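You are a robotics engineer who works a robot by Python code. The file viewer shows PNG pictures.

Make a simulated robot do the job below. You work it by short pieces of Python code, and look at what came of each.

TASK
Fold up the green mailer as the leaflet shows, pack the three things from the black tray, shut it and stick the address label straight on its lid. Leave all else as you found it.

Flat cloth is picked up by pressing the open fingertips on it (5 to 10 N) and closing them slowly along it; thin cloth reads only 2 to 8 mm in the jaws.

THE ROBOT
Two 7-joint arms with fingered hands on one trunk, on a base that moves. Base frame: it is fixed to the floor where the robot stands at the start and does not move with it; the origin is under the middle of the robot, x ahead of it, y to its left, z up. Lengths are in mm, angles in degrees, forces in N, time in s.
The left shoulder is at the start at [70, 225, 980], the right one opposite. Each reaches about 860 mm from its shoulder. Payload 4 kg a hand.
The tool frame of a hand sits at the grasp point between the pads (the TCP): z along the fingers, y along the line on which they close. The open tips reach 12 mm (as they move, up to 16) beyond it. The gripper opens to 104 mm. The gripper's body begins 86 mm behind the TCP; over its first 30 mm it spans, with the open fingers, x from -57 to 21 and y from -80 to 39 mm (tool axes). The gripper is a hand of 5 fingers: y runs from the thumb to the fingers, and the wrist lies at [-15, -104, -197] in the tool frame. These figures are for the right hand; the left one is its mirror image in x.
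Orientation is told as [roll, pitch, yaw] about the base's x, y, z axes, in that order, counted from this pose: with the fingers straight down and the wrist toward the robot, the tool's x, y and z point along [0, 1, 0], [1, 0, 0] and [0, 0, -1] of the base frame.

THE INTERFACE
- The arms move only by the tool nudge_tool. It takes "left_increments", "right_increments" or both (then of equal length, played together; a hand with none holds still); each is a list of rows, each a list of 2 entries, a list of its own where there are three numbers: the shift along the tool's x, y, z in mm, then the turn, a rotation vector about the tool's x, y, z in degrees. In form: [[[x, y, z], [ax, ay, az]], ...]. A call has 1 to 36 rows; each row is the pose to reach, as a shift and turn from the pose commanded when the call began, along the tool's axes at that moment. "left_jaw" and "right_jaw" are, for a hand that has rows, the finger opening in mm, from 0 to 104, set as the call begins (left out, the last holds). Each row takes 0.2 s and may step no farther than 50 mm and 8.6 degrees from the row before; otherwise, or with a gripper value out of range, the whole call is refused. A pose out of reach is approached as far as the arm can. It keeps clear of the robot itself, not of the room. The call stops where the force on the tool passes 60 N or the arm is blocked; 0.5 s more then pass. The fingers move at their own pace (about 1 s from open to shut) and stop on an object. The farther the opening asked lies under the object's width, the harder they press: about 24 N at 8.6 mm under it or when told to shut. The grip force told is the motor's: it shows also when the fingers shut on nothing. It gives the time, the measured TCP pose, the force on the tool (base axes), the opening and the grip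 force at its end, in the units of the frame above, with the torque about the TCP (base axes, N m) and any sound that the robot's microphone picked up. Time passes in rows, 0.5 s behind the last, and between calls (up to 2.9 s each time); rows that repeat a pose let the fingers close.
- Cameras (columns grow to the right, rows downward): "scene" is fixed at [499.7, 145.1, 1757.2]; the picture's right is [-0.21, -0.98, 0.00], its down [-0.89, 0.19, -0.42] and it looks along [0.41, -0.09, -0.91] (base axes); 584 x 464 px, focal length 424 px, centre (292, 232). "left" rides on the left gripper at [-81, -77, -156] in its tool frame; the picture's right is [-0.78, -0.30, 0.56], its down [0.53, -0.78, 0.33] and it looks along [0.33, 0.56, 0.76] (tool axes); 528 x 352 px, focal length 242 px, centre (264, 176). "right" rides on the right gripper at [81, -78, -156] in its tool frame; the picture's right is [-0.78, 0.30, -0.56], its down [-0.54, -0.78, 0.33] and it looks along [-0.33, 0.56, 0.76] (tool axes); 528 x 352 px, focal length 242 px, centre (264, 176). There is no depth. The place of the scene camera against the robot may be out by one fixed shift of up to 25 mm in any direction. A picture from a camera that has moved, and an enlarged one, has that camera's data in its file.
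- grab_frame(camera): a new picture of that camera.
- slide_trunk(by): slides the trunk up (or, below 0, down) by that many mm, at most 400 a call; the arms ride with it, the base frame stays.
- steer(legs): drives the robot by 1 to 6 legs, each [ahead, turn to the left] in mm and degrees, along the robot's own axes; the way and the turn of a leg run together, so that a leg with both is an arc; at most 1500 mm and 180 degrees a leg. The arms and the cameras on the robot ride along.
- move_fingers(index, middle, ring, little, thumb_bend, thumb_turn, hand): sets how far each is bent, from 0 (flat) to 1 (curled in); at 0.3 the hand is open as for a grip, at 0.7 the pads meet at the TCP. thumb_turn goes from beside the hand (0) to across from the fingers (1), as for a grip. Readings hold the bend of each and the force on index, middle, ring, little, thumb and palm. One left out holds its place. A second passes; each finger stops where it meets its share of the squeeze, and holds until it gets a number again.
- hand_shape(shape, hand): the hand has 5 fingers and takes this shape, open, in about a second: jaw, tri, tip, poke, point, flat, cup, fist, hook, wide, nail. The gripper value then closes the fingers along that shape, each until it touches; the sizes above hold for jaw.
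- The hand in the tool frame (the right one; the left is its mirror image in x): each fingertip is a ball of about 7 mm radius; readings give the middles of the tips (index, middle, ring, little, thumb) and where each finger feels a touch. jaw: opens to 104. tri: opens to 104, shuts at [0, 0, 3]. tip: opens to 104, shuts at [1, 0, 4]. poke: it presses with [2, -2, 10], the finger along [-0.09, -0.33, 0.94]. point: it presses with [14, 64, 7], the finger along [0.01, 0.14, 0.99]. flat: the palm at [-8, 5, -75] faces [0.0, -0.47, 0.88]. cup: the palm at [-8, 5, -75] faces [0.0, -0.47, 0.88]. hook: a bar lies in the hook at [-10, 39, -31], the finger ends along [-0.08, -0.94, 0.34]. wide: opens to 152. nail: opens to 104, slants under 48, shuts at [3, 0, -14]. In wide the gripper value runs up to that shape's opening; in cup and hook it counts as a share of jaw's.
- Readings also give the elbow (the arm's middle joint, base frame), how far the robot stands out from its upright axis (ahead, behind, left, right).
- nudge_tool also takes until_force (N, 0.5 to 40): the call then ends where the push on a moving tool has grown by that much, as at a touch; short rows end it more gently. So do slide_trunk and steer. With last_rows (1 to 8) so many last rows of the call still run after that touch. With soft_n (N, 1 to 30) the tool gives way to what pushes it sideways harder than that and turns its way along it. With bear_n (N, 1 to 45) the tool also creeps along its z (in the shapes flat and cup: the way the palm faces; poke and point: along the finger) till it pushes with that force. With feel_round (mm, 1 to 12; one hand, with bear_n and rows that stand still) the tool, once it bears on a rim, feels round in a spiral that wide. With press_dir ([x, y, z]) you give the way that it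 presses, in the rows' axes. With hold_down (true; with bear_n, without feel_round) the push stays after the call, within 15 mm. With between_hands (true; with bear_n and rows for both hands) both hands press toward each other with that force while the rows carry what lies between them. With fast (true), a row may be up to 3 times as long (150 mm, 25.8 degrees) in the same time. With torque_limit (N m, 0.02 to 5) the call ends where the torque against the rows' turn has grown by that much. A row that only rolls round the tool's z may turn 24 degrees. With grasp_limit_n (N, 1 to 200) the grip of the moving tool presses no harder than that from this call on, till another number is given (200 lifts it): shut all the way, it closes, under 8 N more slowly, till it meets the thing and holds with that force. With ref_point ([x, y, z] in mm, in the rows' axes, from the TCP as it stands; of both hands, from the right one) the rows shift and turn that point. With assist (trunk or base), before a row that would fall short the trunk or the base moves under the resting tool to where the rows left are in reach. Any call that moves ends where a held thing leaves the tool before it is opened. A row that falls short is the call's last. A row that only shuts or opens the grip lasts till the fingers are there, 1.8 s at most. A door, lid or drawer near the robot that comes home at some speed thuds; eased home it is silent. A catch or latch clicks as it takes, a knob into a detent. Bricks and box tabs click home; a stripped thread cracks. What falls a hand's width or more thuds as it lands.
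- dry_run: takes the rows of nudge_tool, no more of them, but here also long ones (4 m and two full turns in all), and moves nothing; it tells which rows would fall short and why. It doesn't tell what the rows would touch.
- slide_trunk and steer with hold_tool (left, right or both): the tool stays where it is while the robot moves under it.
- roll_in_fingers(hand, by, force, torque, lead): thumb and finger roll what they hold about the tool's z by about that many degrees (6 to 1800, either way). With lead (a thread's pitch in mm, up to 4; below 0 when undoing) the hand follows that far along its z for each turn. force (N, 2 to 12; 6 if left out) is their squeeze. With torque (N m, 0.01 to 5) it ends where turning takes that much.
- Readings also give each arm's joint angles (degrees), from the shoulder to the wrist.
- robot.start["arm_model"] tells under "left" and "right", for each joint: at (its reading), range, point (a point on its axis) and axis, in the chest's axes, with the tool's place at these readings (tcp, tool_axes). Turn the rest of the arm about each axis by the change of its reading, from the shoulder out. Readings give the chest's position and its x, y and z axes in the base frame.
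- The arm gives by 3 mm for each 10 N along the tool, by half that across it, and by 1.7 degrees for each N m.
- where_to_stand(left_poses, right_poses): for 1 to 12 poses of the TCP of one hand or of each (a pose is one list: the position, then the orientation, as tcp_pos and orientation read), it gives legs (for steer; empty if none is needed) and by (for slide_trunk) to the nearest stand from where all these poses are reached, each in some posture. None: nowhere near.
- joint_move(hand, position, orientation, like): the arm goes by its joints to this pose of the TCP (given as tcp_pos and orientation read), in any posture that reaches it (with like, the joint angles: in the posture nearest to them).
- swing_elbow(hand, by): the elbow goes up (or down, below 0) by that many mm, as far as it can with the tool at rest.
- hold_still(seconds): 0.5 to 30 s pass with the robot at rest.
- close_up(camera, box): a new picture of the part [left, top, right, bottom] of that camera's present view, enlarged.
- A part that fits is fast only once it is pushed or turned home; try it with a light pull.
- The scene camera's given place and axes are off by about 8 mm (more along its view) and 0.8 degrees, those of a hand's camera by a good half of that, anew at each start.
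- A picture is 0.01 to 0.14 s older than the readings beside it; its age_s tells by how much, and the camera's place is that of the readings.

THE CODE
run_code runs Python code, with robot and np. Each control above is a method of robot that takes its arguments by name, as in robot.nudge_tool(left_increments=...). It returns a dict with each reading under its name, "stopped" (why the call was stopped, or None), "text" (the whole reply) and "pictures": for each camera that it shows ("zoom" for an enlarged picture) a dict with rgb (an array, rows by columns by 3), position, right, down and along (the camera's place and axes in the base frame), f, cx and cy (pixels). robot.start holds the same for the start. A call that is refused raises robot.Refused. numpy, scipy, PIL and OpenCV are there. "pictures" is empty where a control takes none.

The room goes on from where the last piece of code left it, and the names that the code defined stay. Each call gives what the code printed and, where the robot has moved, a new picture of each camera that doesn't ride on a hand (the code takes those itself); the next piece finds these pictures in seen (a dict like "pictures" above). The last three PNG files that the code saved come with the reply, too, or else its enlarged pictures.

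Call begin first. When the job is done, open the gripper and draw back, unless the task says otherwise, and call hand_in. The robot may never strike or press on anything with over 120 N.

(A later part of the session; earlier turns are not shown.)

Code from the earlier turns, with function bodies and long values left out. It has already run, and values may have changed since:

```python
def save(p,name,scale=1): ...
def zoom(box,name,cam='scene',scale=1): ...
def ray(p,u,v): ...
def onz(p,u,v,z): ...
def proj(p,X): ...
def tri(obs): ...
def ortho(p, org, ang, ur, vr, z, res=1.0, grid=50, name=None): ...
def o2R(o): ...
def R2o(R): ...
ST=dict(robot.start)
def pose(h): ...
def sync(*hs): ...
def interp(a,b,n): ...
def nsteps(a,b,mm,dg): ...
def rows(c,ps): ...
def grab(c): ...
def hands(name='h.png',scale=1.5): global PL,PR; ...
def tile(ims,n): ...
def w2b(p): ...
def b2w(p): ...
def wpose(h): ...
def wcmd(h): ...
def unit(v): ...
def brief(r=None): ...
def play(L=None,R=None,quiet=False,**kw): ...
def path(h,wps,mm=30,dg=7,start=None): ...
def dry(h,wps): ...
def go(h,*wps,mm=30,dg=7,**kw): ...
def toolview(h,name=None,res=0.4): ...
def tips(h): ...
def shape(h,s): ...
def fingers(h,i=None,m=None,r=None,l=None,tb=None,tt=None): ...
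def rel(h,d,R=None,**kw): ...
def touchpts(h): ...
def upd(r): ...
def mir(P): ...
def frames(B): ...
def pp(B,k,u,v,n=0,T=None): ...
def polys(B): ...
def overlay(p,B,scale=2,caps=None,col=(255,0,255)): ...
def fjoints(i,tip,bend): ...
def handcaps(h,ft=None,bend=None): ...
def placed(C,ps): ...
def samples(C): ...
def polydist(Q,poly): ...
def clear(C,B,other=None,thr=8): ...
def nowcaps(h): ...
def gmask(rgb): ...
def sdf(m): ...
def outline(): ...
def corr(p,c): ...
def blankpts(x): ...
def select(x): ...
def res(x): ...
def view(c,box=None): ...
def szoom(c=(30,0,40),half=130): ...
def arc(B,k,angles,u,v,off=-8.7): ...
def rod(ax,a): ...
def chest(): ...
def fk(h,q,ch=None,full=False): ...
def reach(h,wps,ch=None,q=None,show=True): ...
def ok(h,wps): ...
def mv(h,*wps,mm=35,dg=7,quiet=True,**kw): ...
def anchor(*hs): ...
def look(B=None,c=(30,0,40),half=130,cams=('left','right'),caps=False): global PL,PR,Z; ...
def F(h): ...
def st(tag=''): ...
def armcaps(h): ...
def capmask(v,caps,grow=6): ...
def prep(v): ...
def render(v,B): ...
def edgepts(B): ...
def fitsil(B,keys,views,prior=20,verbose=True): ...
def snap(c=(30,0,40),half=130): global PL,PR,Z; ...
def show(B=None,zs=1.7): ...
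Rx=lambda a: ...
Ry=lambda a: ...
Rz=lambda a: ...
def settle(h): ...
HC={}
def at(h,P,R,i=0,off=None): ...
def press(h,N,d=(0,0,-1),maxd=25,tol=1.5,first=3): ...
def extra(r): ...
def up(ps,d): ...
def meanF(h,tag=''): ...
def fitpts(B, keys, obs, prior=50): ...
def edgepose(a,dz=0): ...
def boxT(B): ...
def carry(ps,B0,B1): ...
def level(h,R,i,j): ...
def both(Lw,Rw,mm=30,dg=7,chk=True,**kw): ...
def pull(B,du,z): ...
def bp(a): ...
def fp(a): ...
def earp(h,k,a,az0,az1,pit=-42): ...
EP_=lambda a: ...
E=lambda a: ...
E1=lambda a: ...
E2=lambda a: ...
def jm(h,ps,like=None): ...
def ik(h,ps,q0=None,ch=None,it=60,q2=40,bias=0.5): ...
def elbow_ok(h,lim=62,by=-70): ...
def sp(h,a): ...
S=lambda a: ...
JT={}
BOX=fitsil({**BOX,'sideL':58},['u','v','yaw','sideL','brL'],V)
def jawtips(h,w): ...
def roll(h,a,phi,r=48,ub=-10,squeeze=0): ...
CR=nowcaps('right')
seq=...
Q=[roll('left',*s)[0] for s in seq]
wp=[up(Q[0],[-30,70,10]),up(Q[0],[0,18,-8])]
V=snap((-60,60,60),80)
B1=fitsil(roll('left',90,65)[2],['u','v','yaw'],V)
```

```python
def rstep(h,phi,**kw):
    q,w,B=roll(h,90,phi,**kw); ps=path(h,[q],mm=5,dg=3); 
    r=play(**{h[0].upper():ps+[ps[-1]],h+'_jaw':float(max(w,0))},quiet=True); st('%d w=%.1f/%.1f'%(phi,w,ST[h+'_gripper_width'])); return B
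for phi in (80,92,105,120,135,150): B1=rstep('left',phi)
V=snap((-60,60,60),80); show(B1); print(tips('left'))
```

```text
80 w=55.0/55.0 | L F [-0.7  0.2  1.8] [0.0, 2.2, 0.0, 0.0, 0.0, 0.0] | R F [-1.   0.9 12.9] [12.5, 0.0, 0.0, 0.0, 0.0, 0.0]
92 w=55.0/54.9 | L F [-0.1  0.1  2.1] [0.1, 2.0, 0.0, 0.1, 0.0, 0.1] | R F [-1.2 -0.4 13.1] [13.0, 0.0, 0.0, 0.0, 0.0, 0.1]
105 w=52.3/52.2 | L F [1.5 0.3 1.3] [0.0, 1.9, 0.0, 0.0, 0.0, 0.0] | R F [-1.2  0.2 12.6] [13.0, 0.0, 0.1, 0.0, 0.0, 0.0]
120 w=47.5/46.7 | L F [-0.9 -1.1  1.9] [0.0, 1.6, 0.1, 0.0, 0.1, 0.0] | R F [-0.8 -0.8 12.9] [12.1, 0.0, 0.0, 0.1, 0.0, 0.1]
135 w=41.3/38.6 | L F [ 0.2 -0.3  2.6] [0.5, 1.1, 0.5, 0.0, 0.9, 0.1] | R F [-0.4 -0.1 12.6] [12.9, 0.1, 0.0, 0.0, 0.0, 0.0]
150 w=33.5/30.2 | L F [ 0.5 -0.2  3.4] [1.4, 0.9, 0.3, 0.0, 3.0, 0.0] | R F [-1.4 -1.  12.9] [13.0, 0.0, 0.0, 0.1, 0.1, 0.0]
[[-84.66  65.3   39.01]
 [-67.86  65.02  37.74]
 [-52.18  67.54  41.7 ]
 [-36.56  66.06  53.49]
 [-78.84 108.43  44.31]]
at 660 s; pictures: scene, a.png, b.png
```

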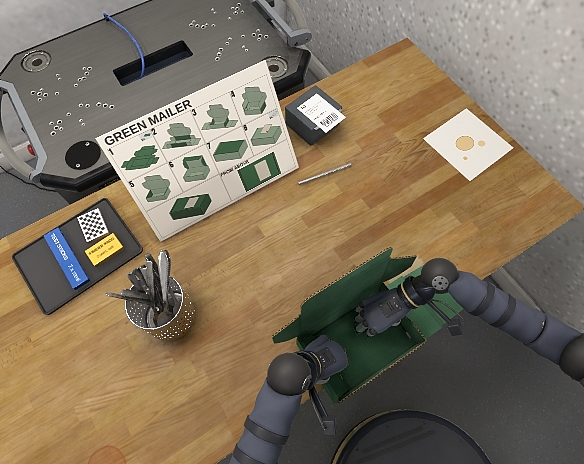

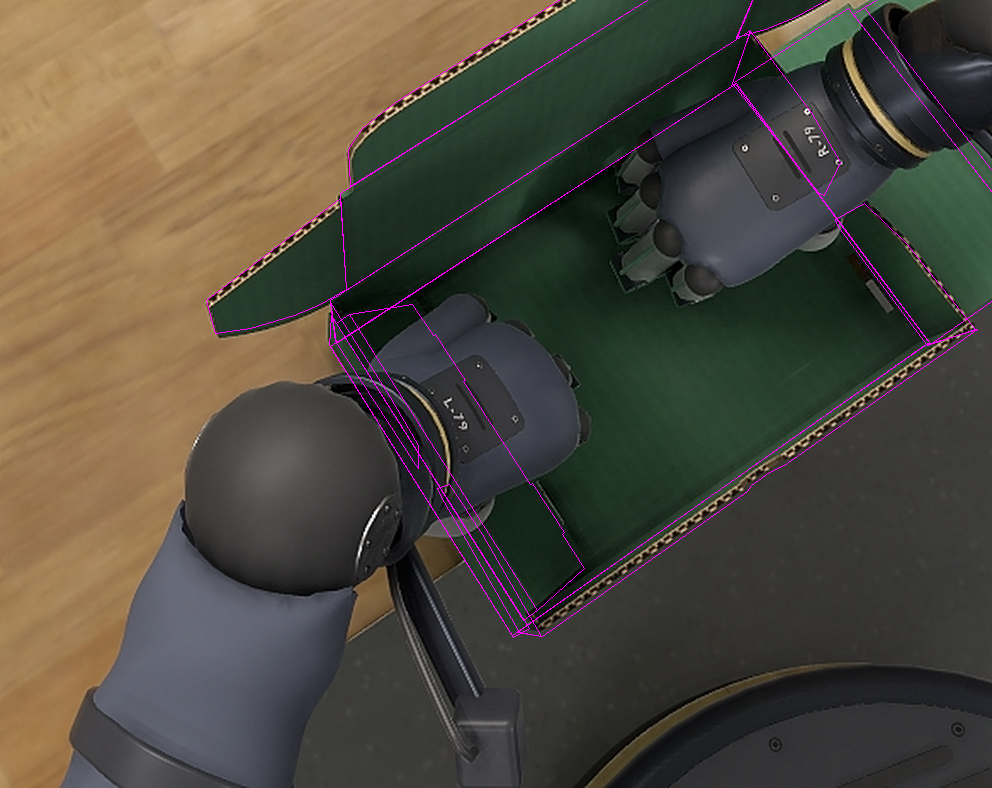

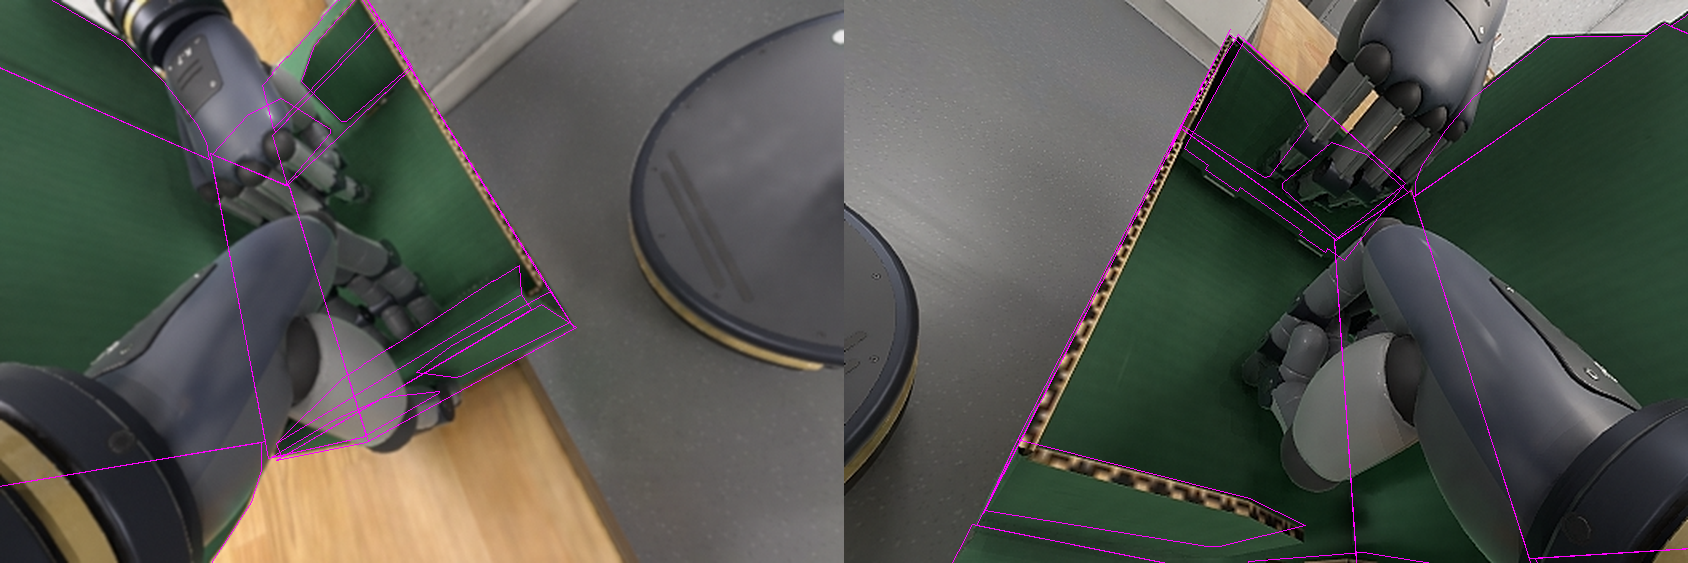

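```python
for phi in (160,170,180): B1=rstep('left',phi)
print(tips('left'), ST['left_grasp_force'])
V=snap((-60,60,60),80); show(B1)
```

```text
160 w=26.5/26.9 | L F [0.8 1.4 5.3] [2.0, 0.6, 0.7, 0.0, 3.9, 0.0] | R F [-0.7 -0.8 12.6] [13.5, 0.1, 0.0, 0.0, 0.0, 0.0]
170 w=18.7/22.6 | L F [-1.1 -2.6 10.9] [10.3, 4.0, 1.9, 0.0, 12.4, 0.0] | R F [-1.1 -1.7 12.2] [12.4, 0.0, 0.1, 0.0, 0.1, 0.0]
180 w=10.5/21.2 | L F [-0.4 -6.9 17.3] [14.7, 8.4, 3.9, 0.0, 19.6, 0.0] | R F [-0.6 -0.8 11.2] [12.5, 0.1, 0.2, 0.0, 0.0, 0.0]
[[-85.98  77.66  32.04]
 [-66.98  77.52  31.56]
 [-51.01  79.24  35.07]
 [-35.9   79.96  47.03]
 [-80.21 110.24  34.06]] 24.1
at 663 s; pictures: scene, a.png, b.png
```

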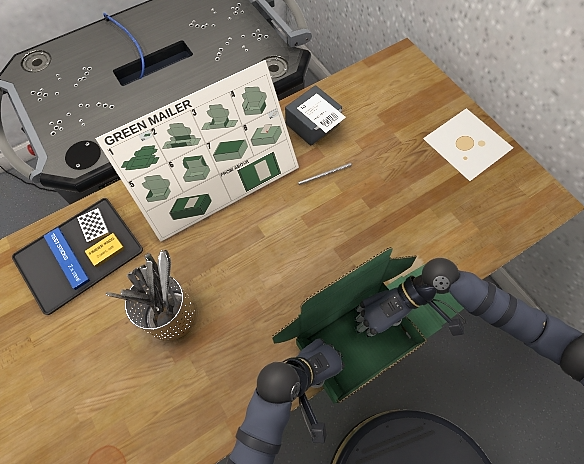

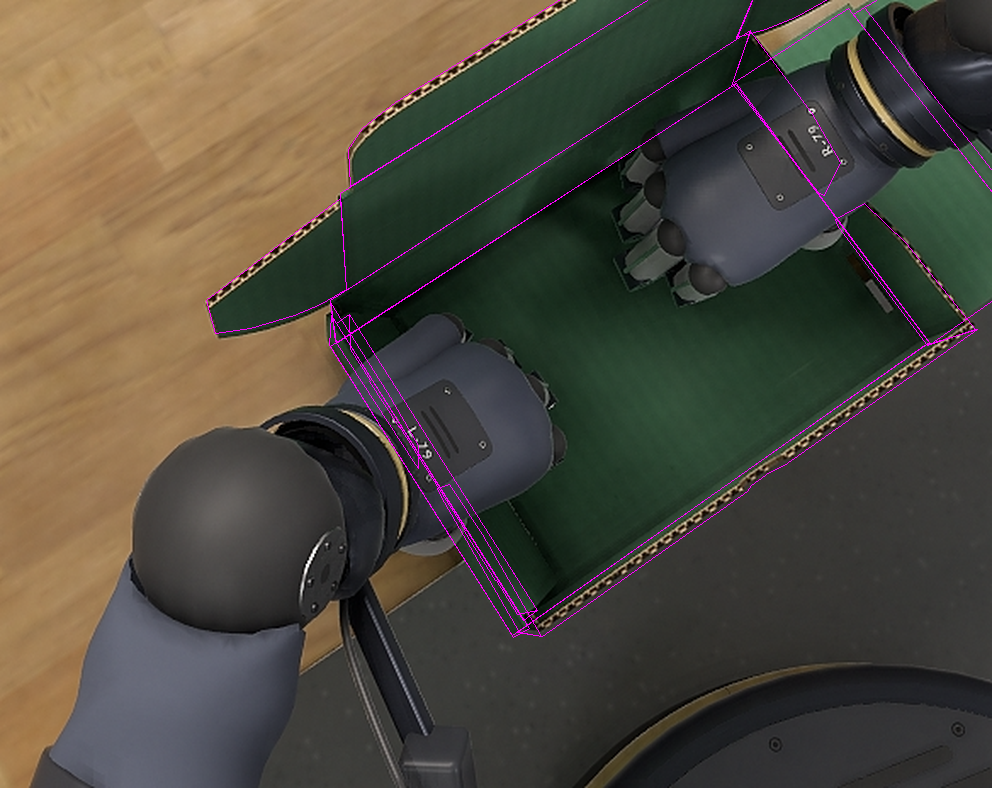

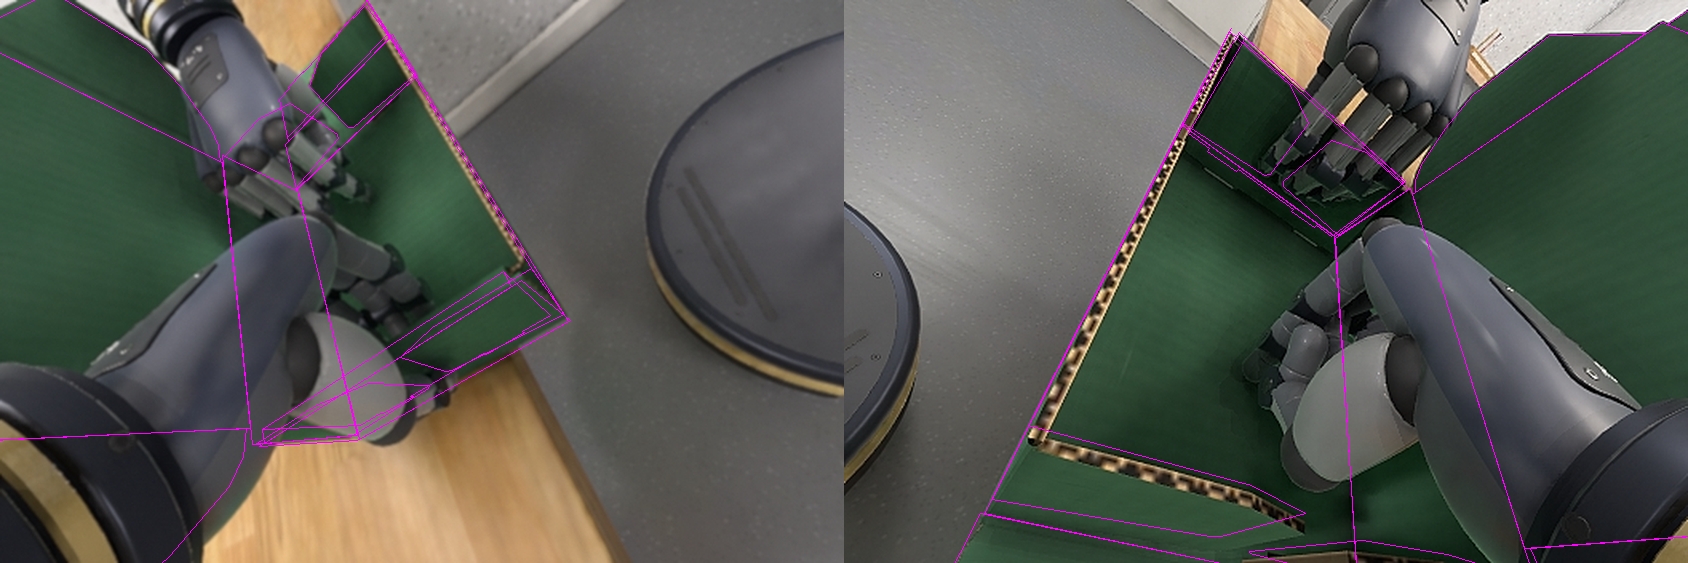

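```python
def rz(box=(190,50,340,170),cam='right'):
    return view(cam,box)
ims=[rz()['rgb']]
for k in range(4):
    r=rel('left',[0,-0.5,2],mm=1,quiet=True); meanF('left',ST['left_gripper_width']); print(tips('left')[[0,1,4]].ravel())
    if k%2: ims.append(rz()['rgb'])
g=lambda im:(255*(im/255.)**0.6).astype(np.uint8)
save(tile([g(i) for i in ims],2),'a.png',1.5)
```

```text
20.8 | L F [ 1.3 -6.1 11.9] [14.3, 7.8, 3.9, 0.0, 19.0, 0.0] | R F [-0.8 -0.5 12.1] [11.6, 0.0, 0.0, 0.0, 0.0, 0.0]
[-86.07  78.12  32.26 -67.87  77.52  32.21 -80.24 110.69  34.27]
20.3 | L F [ 0.8 -2.6  7. ] [12.5, 5.6, 2.3, 0.0, 17.3, 0.0] | R F [-1.   0.7 12.2] [11.6, 0.0, 0.0, 0.0, 0.0, 0.0]
[-83.9   81.63  31.53 -68.    80.63  31.69 -79.2  108.08  36.7 ]
17.5 | L F [ 0.8 -1.9  5.1] [11.0, 4.7, 1.4, 0.1, 15.4, 0.1] | R F [-1.   0.5 12.1] [11.9, 0.0, 0.0, 0.1, 0.0, 0.0]
[-84.71  83.36  31.6  -67.21  82.28  32.59 -78.74 108.64  36.12]
16.0 | L F [ 0.8 -2.4  2.9] [5.5, 3.6, 1.4, 0.0, 7.7, 0.0] | R F [-1.2  0.7 12.4] [12.4, 0.0, 0.0, 0.1, 0.1, 0.0]
[-85.73  83.59  34.05 -68.62  82.62  34.35 -80.26 109.63  36.52]
at 672 s; pictures: scene, a.png
```

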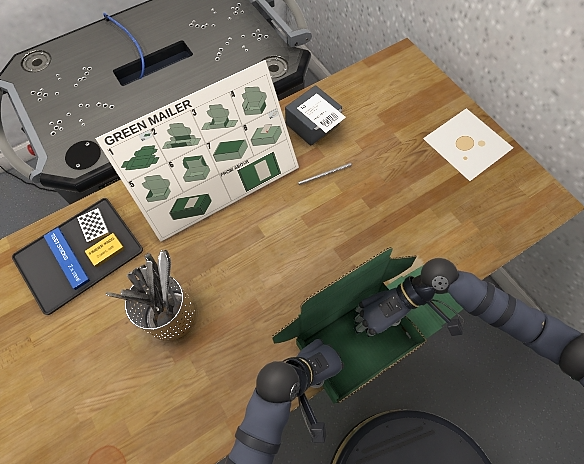

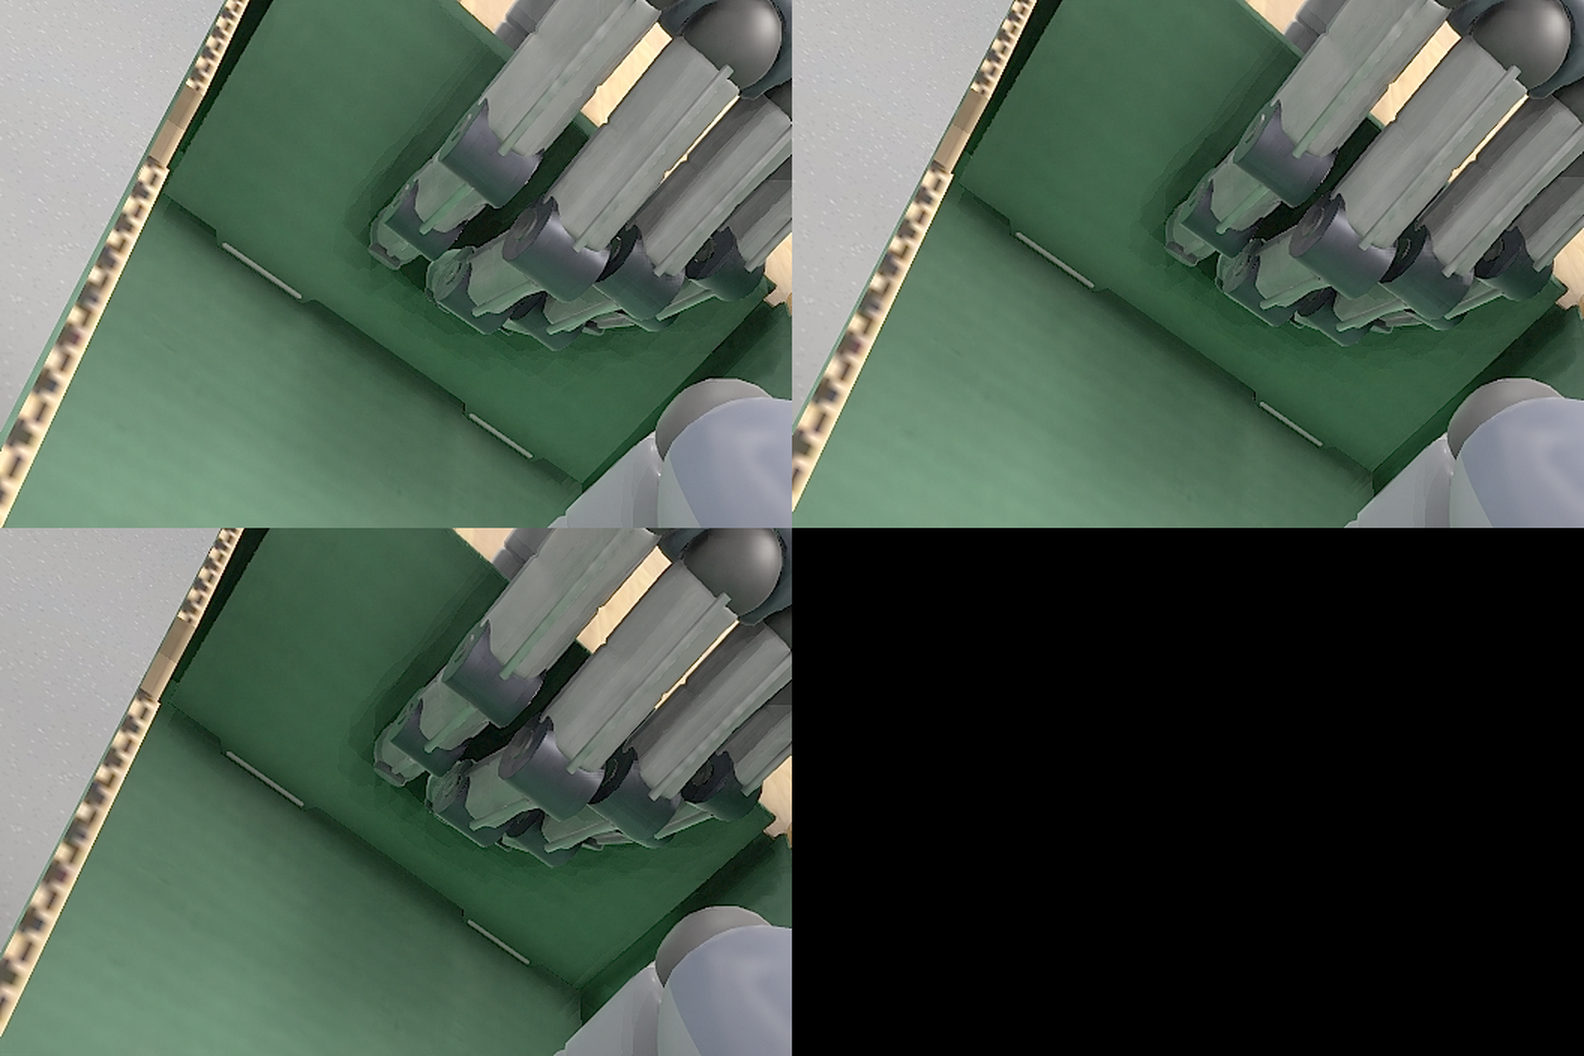

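```python
ims=[]
r=play(L=[up(wcmd('left'),[0,0,1])]*5,left_jaw=0,quiet=True); st(ST['left_gripper_width']); print(tips('left')[[0,1,4]].ravel()); ims.append(rz()['rgb'])
r=play(L=[up(wcmd('left'),[0,1.5,1])]*4,quiet=True); st(ST['left_gripper_width']); print(tips('left')[[0,1,4]].ravel()); ims.append(rz()['rgb'])
save(tile([g(i) for i in ims],2),'a.png',1.5)
```

```text
9.3 | L F [0.3 0.5 1.6] [10.2, 5.7, 1.4, 0.1, 18.1, 0.1] | R F [-0.9  0.1 11.8] [11.6, 0.0, 0.0, 0.0, 0.0, 0.1]
[-85.54  87.54  32.09 -71.14  88.74  33.22 -80.25 107.47  34.17]
8.9 | L F [-1.3 -2.1 -0.1] [10.7, 6.5, 1.9, 0.4, 17.2, 0.1] | R F [-0.5  1.  12.2] [12.3, 0.1, 0.1, 0.0, 0.0, 0.0]
[-85.11  88.44  32.71 -68.51  89.05  32.39 -81.61 108.18  35.95]
at 674 s; pictures: scene, a.png
```

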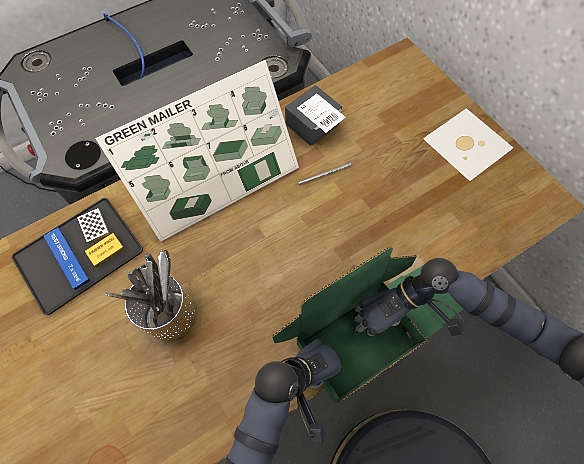

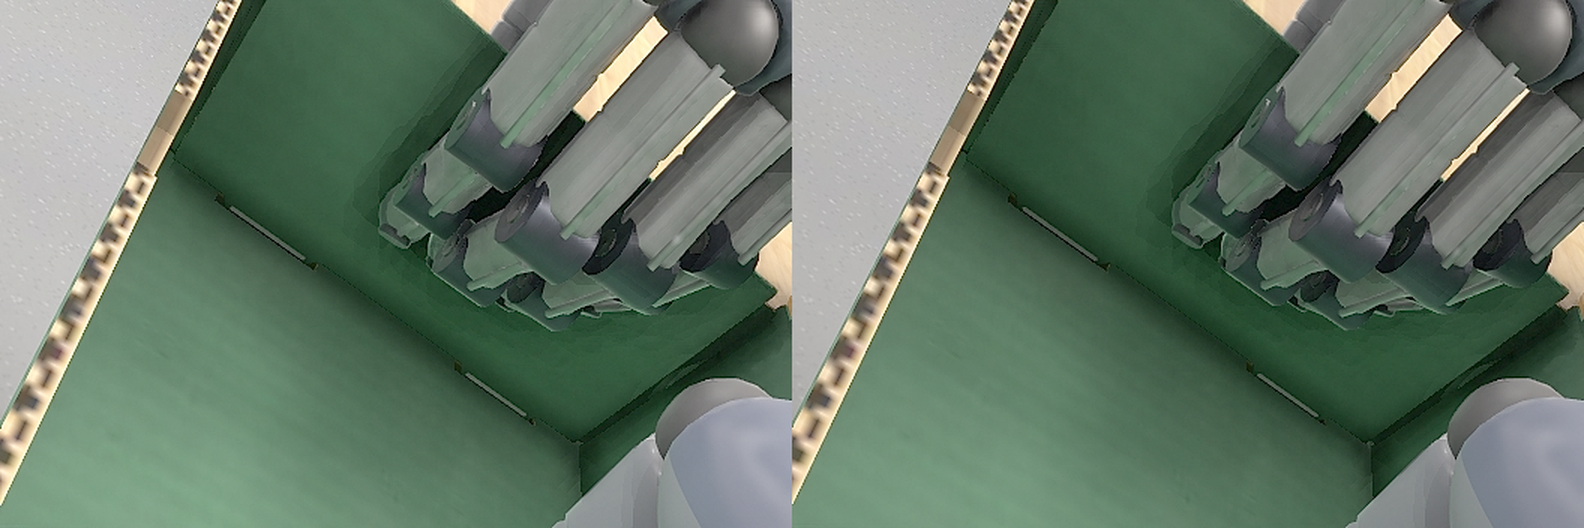

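```python
ims=[]
for k in range(3):
    r=play(L=[up(wcmd('left'),[0,0,-1.2]),up(wcmd('left'),[0,0,-2.4])]+[up(wcmd('left'),[0,0,-2.4])]*3,quiet=True); st(ST['left_gripper_width']); print(tips('left')[[0,1,4]].ravel()); ims.append(rz((215,85,315,160))['rgb'])
save(tile([g(i) for i in ims],2),'a.png',1.5); print(r['text'][-600:])
```

```text
8.4 | L F [-2.2 -1.4  3.3] [10.7, 6.5, 1.6, 1.1, 18.9, 0.0] | R F [ 0.1  0.7 11.9] [11.7, 0.0, 0.1, 0.1, 0.0, 0.0]
[-84.41  88.54  32.63 -68.31  88.38  33.18 -80.61 107.3   34.1 ]
8.5 | L F [-2.4 -2.3  6.6] [11.4, 6.9, 1.7, 1.2, 19.1, 0.0] | R F [-0.1  0.5 12. ] [11.6, 0.1, 0.0, 0.0, 0.0, 0.1]
[-84.15  88.13  31.63 -68.05  87.95  32.18 -80.32 106.88  33.1 ]
9.2 | L F [-3.2 -1.8 11. ] [11.7, 7.1, 1.7, 1.1, 20.7, 0.0] | R F [ 1.   0.6 11.2] [11.3, 0.0, 0.0, 0.0, 0.0, 0.0]
[-84.62  88.15  30.45 -68.33  88.15  32.91 -80.59 106.66  32.57]
.0, 0.0]
right_fingertips: [[3.7, -8.9, -0.8], [-8.6, -3.8, -46.4], [-24.6, -6.8, -55.1], [-38.0, -7.8, -61.8], [5.7, -2.6, -40.4]]
right_touch: [[6.8, -7.4, 6.4], -, -, -, -]
right_joint angles: [32.9, 13.8, -45.6, 83.2, 75.6, -69.8, -61.0]
right_elbow: [504.7, -432.8, 899.3]
left joints allow a turn about the tool's z of: [180.0, -150.0]
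trunk travel left (down, up): [-659.0, 281.0]
robot x, y, heading: [214.3, -181.4, 7.2]
stands out: [548.0, 270.0, 551.0, 368.0]
chest position: [210.8, -178.3, 1165.4]
chest axes: [[0.9921, 0.1255, 0.0022], [-0.1255, 0.9921, 0.0007], [-0.0021, -0.001, 1.0]]
at 678 s; pictures: scene, a.png
```

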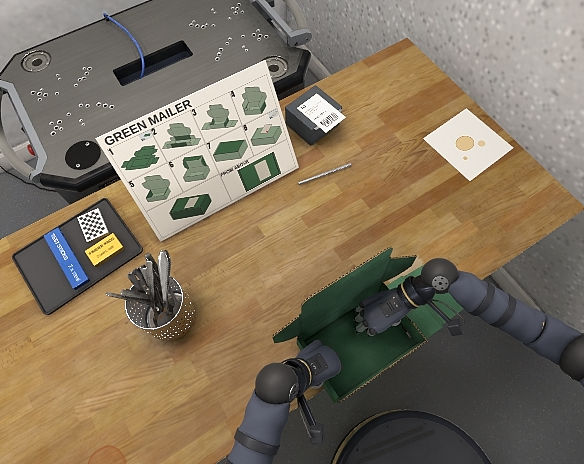

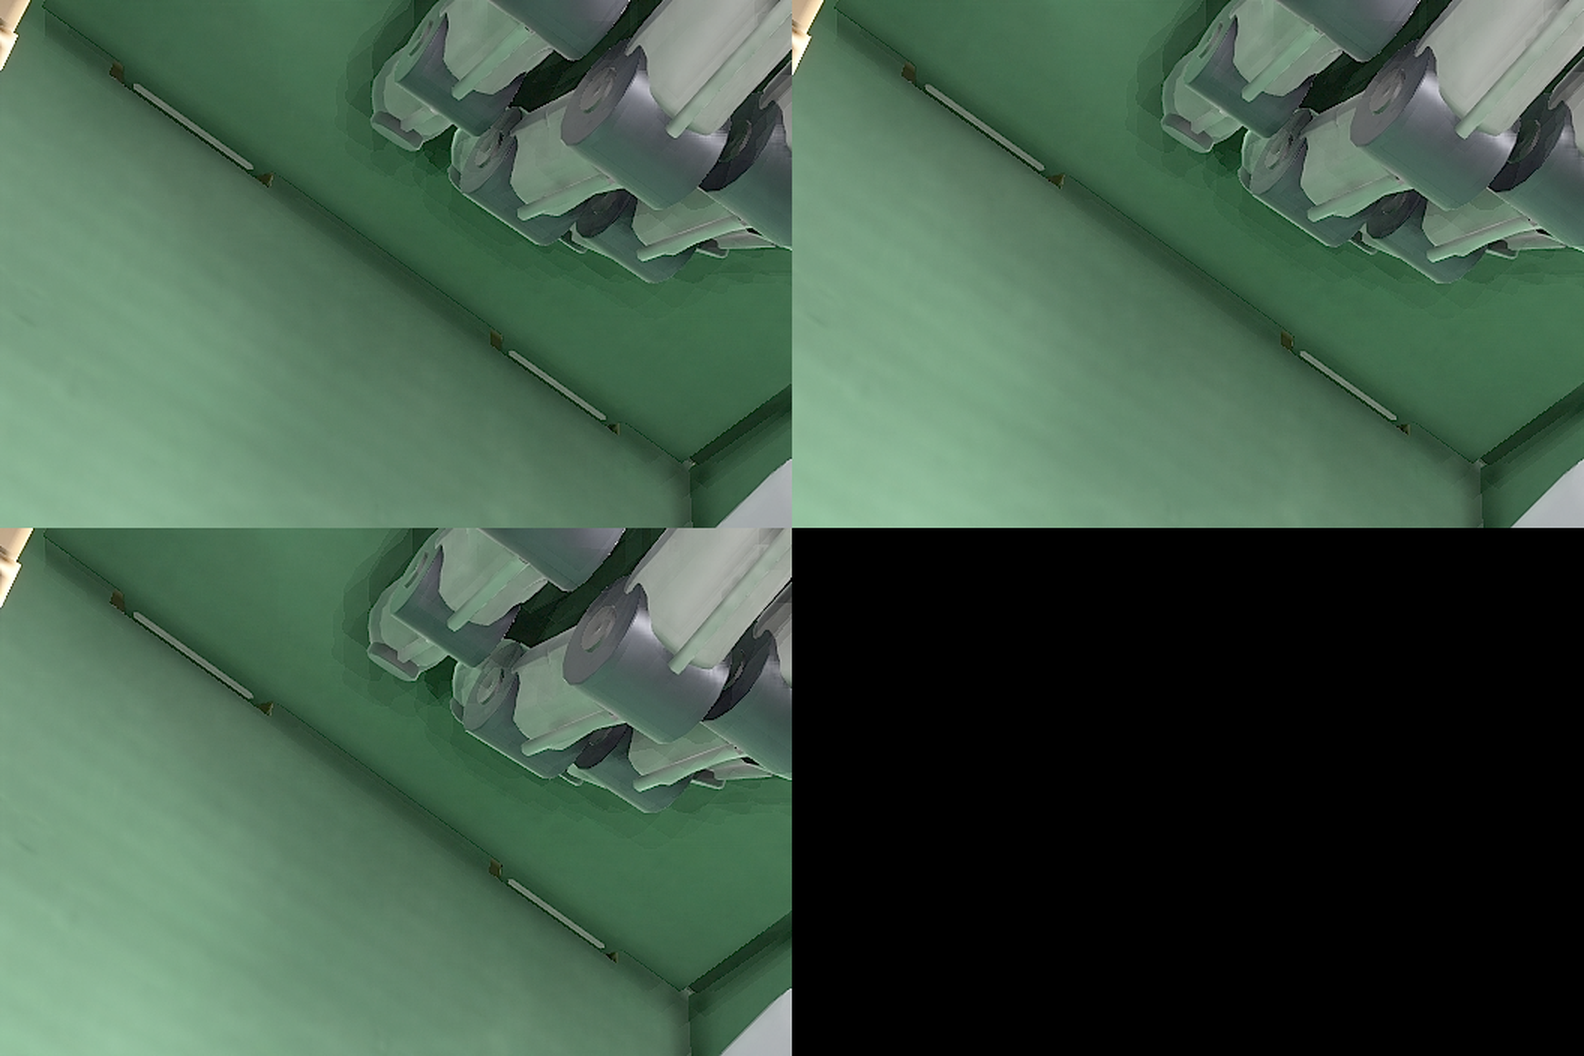

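```python
ims=[]
for w,dz in((7,0),(12,3),(20,3),(35,0)):
    r=play(L=[up(wcmd('left'),[0,0,dz])]*4,left_jaw=w,quiet=True); st(ST['left_gripper_width']); print(tips('left')[[0,1,4]].ravel()); ims.append(rz((215,85,315,160))['rgb'])
save(tile([g(i) for i in ims],2),'a.png',1.5)
```

```text
9.4 | L F [-0.6 -0.1  0. ] [1.9, 1.0, 0.8, 0.5, 4.1, 0.1] | R F [-0.5  0.8 11.8] [12.5, 0.0, 0.1, 0.0, 0.0, 0.0]
[-86.19  87.25  34.59 -69.09  86.23  34.45 -79.77 108.07  37.99]
   > heard: click, click
11.4 | L F [-0.6 -0.9  1.9] [0.6, 0.5, 0.3, 0.1, 0.1, 0.0] | R F [-0.6  0.3 12.3] [12.7, 0.0, 0.0, 0.1, 0.0, 0.0]
[-85.57  85.77  30.18 -67.57  86.02  31.29 -79.84 110.08  32.94]
21.7 | L F [-0.   0.1 -0.2] [0.0, 0.1, 0.1, 0.0, 0.1, 0.0] | R F [-0.8 -0.7 12.5] [12.1, 0.0, 0.1, 0.1, 0.0, 0.0]
[-83.1   82.6   32.37 -64.9   82.54  33.57 -77.64 116.3   36.98]
36.5 | L F [ 0.4 -0.1  0. ] [0.0, 0.0, 0.0, 0.0, 0.0, 0.0] | R F [-0.9 -0.2 12.8] [12.8, 0.1, 0.1, 0.1, 0.1, 0.0]
[-83.21  75.14  32.76 -66.31  74.33  33.2  -77.76 123.66  37.57]
at 684 s; pictures: scene, a.png
```

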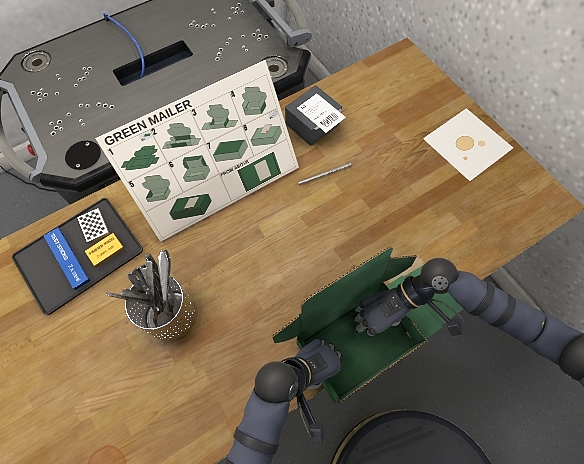

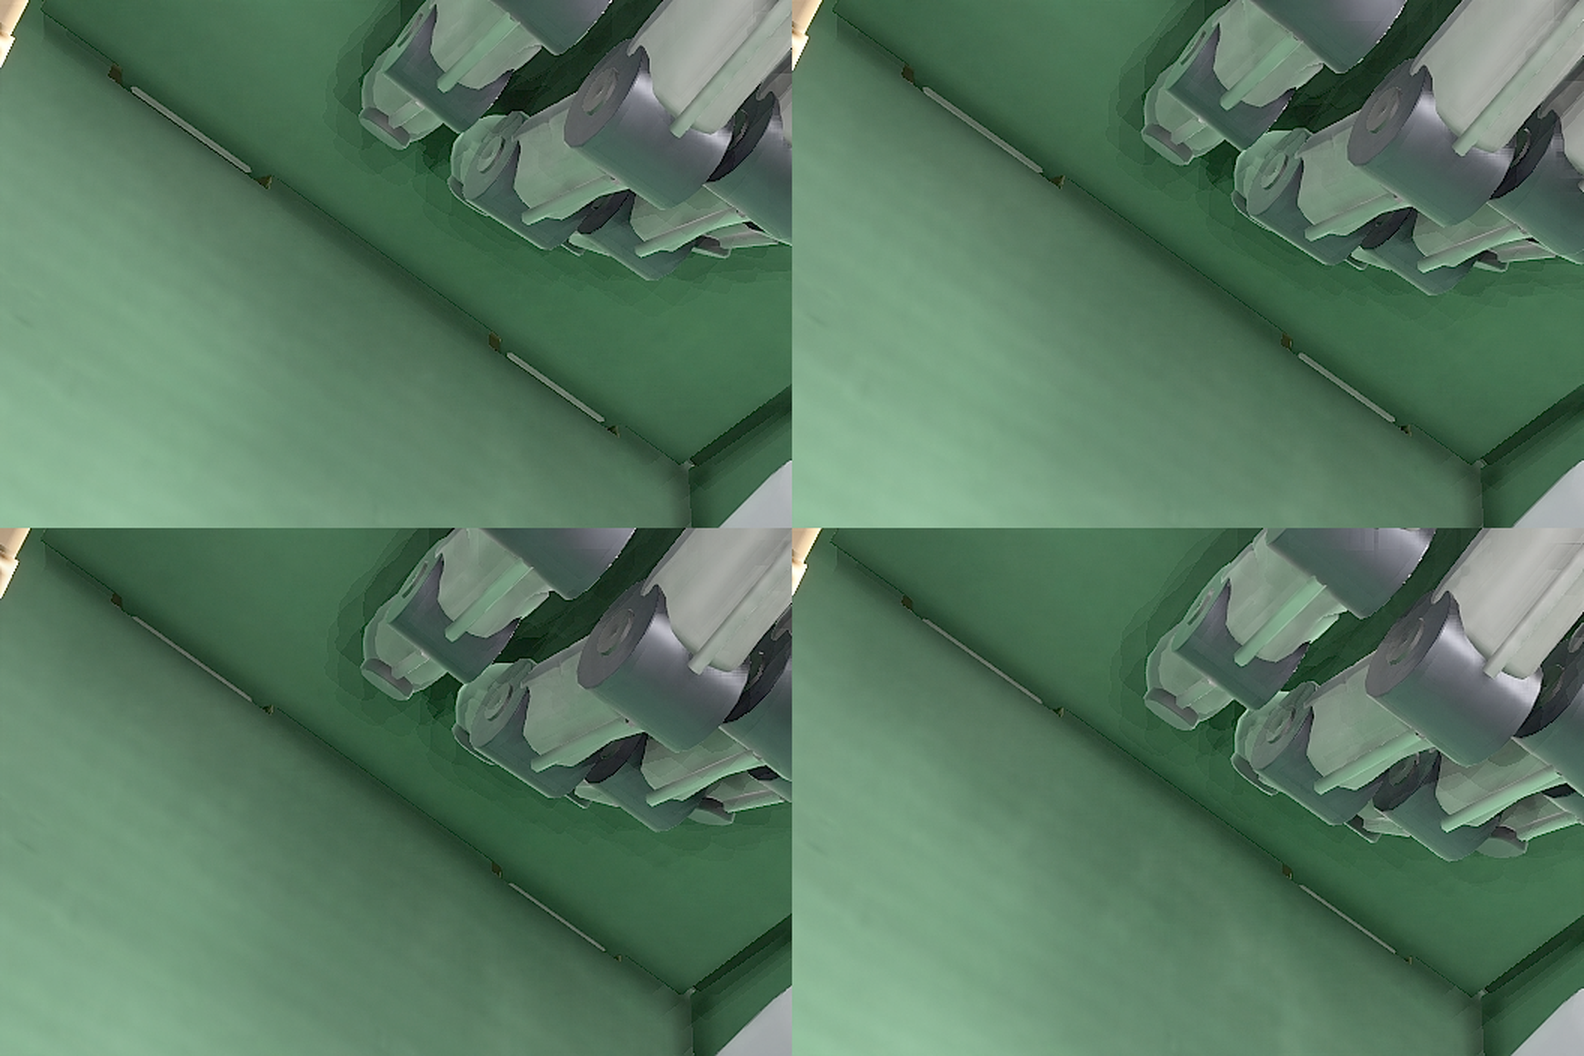

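```python
BOX.update(sideL=90,brL=90,inL=90,front=89,back=89,feL=90,beL=90)
mv('left',up(wcmd('left'),[0,0,70]),mm=12); mv('left',(np.array([-140,200,140.]),o2R([0,-15,-60])))
rel('right',[0,0,15],mm=4,quiet=True); mv('right',up(wcmd('right'),[-10,0,110]),(np.array([-150,-170,140.]),o2R([0,-15,60])))
anchor(); V=snap((-60,0,60),90); BOX=fitsil(BOX,['u','v','yaw','front','back','lid','wingL','wingR'],V); show(BOX); brief()
```

```text
{'u': -67.0, 'v': -15.9, 'yaw': 0.5, 'front': 88.1, 'back': 85.6, 'lid': 1.6, 'wingL': 0.2, 'wingR': 18.9} res 0.55 [269, 222, 246]
L p=[-139.9  200.3  138.1] o=[ -0.2 -14.8 -60.3] F=[ 0.1 -0.7  0. ] ff=[0.0, 0.0, 0.0, 0.1, 0.1, 0.0] w=36.6 q=[-47  51  37 138  88 -53 -36]
R p=[-147.1 -168.4  141.6] o=[ -0.2 -14.6  59.7] F=[-0.2  0.5 -0.1] ff=[0.0, 0.1, 0.0, 0.0, 0.0, 0.0] w=0.0 q=[ 18  40 -26 128  70 -69 -23]
at 691 s; pictures: scene, a.png, b.png
```

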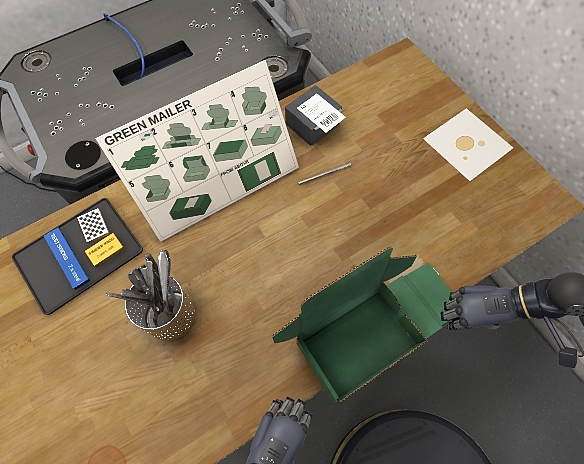

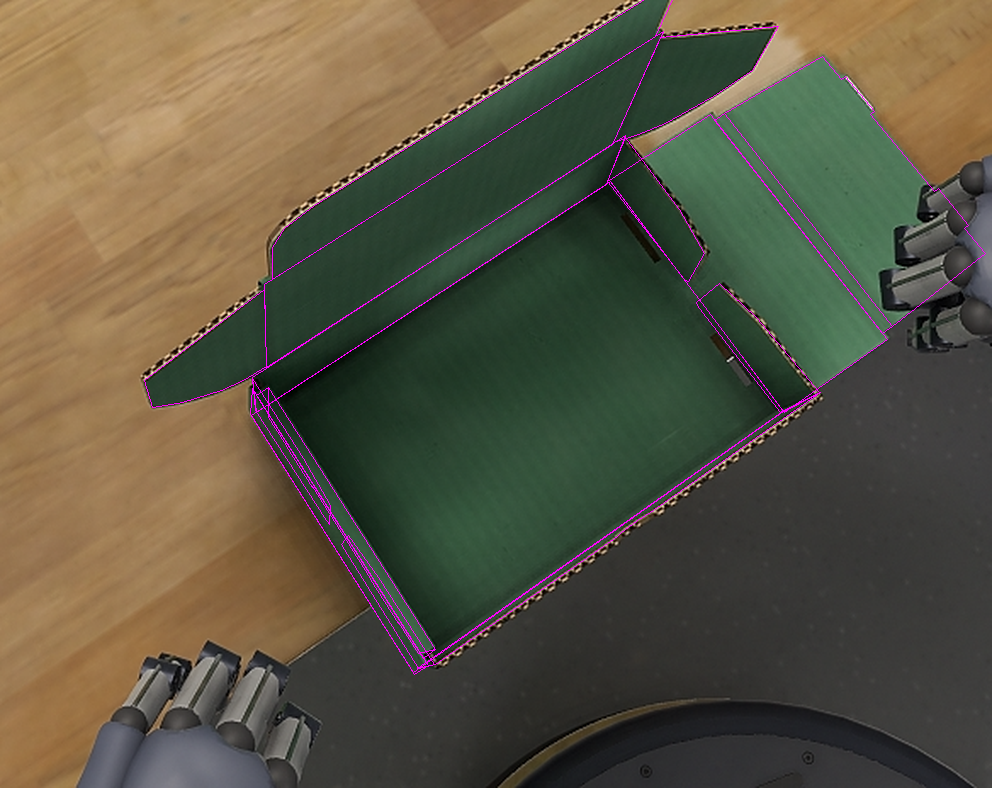

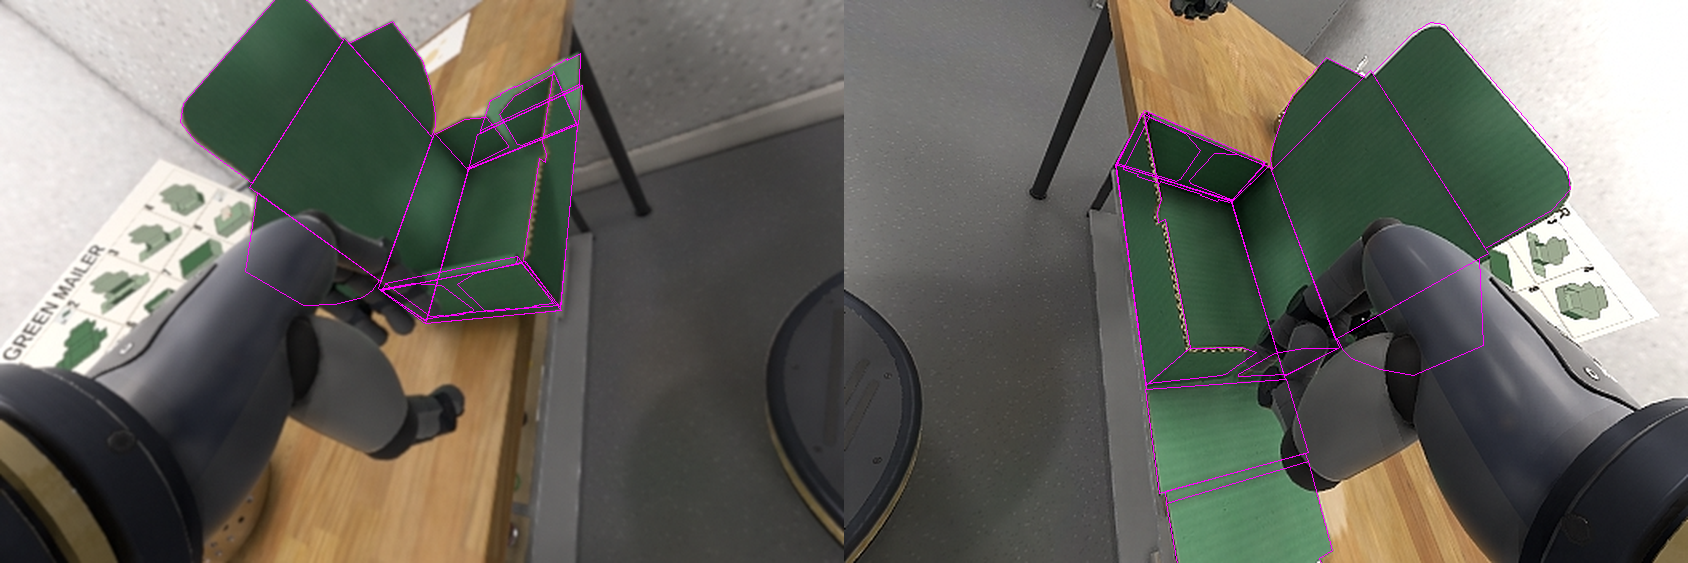

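```python
mv('right',(np.array([-170,-290,110.]),o2R([0,-25,40])))
r=upd(robot.steer(legs=[[0,13]])); shape('left','poke'); shape('right','point'); settle('left'); settle('right'); sync(); brief(r)
hold=at('left',pp(BOX,'floor',0,30,7.5),o2R([0,-10,-82])); CL=placed(HC['left'],hold); print(clear(CL,BOX,thr=15))
def wb(a):
    B={**BOX,'wingR':a}; return at('right',pp(B,'wingR',238,-154,8.7),o2R([0,-45,15]),0),B
for a in (25,0,-15): q,B=wb(a); print(a,clear(placed(HC['right'],q),B,CL,thr=15))
wp=[up(wb(20)[0],[-50,0,0]),up(wb(20)[0],[-12,0,0])]
reach('right',wp+[wb(-15)[0]]); print(ok('right',wp+[wb(-15)[0]]),ok('left',[up(hold,[-15,0,120]),hold]))
```

```text
L p=[-194.6  278.2  136. ] o=[ -0.1 -15.  -47.2] F=[-0.4 -0.3  0.4] ff=[0.1, 0.1, 0.0, 0.0, 0.0, 0.1] w=0.0 q=[-47  51  37 139  88 -53 -35]
R p=[-118.2 -209.3  107.9] o=[  0.1 -25.1  53. ] F=[ 0.5 -0.9 -0.4] ff=[0.1, 0.0, 0.0, 0.1, 0.1, 0.0] w=95.9 q=[-19  51   4 127  85 -44 -40]
[('floor', 'idx3', -1.0), ('brL', 'th1', 13.7), ('inL', 'th1', 12.0), ('table', 'idx3', 2.0)]
25 [('wingR', 'idx3', 0.2)]
0 [('wingR', 'idx3', 0.2)]
-15 [('wingR', 'idx3', 0.2)]
r [-29  35 -11 137 -25 -23  49] err 0.0 margin 7(j4) elbow [-563. -416.  168.]
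r [-19  40 -17 132 -26 -27  56] err 0.0 margin 12(j4) elbow [-511. -437.  166.]
r [-11  40 -19 127 -20 -27  53] err 0.0 margin 17(j4) elbow [-475. -437.  159.]
True True
at 698 s; pictures: scene
```

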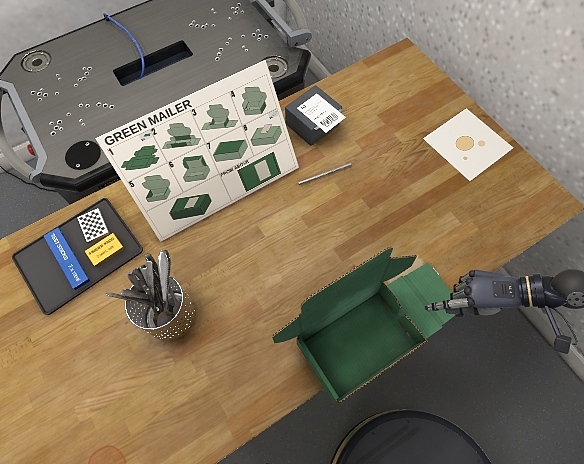

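```python
def wb(a):
    B={**BOX,'wingR':a}; return at('right',pp(B,'wingR',238,-154,8.7),o2R([0,-30,30]),0),B
wp=[up(wb(20)[0],[-40,0,0]),up(wb(20)[0],[-12,0,0])]
mv('left',up(hold,[-15,0,120]),up(hold,[0,0,14])); anchor('left'); press('left',10,first=5)
mv('right',*wp); anchor('right')
mv('right',wb(20)[0],wb(0)[0],wb(-20)[0],mm=5); meanF('right')
mv('right',wb(10)[0],up(wb(20)[0],[-30,-30,0]),(np.array([-190,-300,80.]),o2R([0,-30,40])),mm=15); anchor('right')
V=snap((-60,-40,60),90); BOX=fitsil({**BOX,'wingR':0},['u','v','yaw','back','lid','wingR'],V); show(BOX); brief()
```

```text
press left 10.1 [9.9, 0.0, 0.1, 0.1, 0.1, 0.1]
 | L F [0.4 0.2 8.8] [8.8, 0.0, 0.0, 0.0, 0.0, 0.0] | R F [-1.2  0.1 -0.2] [1.4, 0.1, 0.0, 0.0, 0.0, 0.1]
{'u': -65.0, 'v': -15.9, 'yaw': 0.3, 'back': 86.4, 'lid': -3.4, 'wingR': 7.2} res 0.67 [218, 180, 240]
L p=[-65.   16.3  11.6] o=[  0.2 -10.3 -81.7] F=[-0.5  0.5  9.5] ff=[9.7, 0.0, 0.1, 0.1, 0.1, 0.2] w=0.0 q=[ 27  27 -45  99  68 -62 -43]
R p=[-187.8 -303.9   80.5] o=[ -0.  -30.   40.2] F=[-0.7 -0.8  0.6] ff=[0.0, 0.1, 0.0, 0.0, 0.0, 0.0] w=0.0 q=[-50  38  30 126 106 -40 -68]
at 723 s; pictures: scene, a.png, b.png
```

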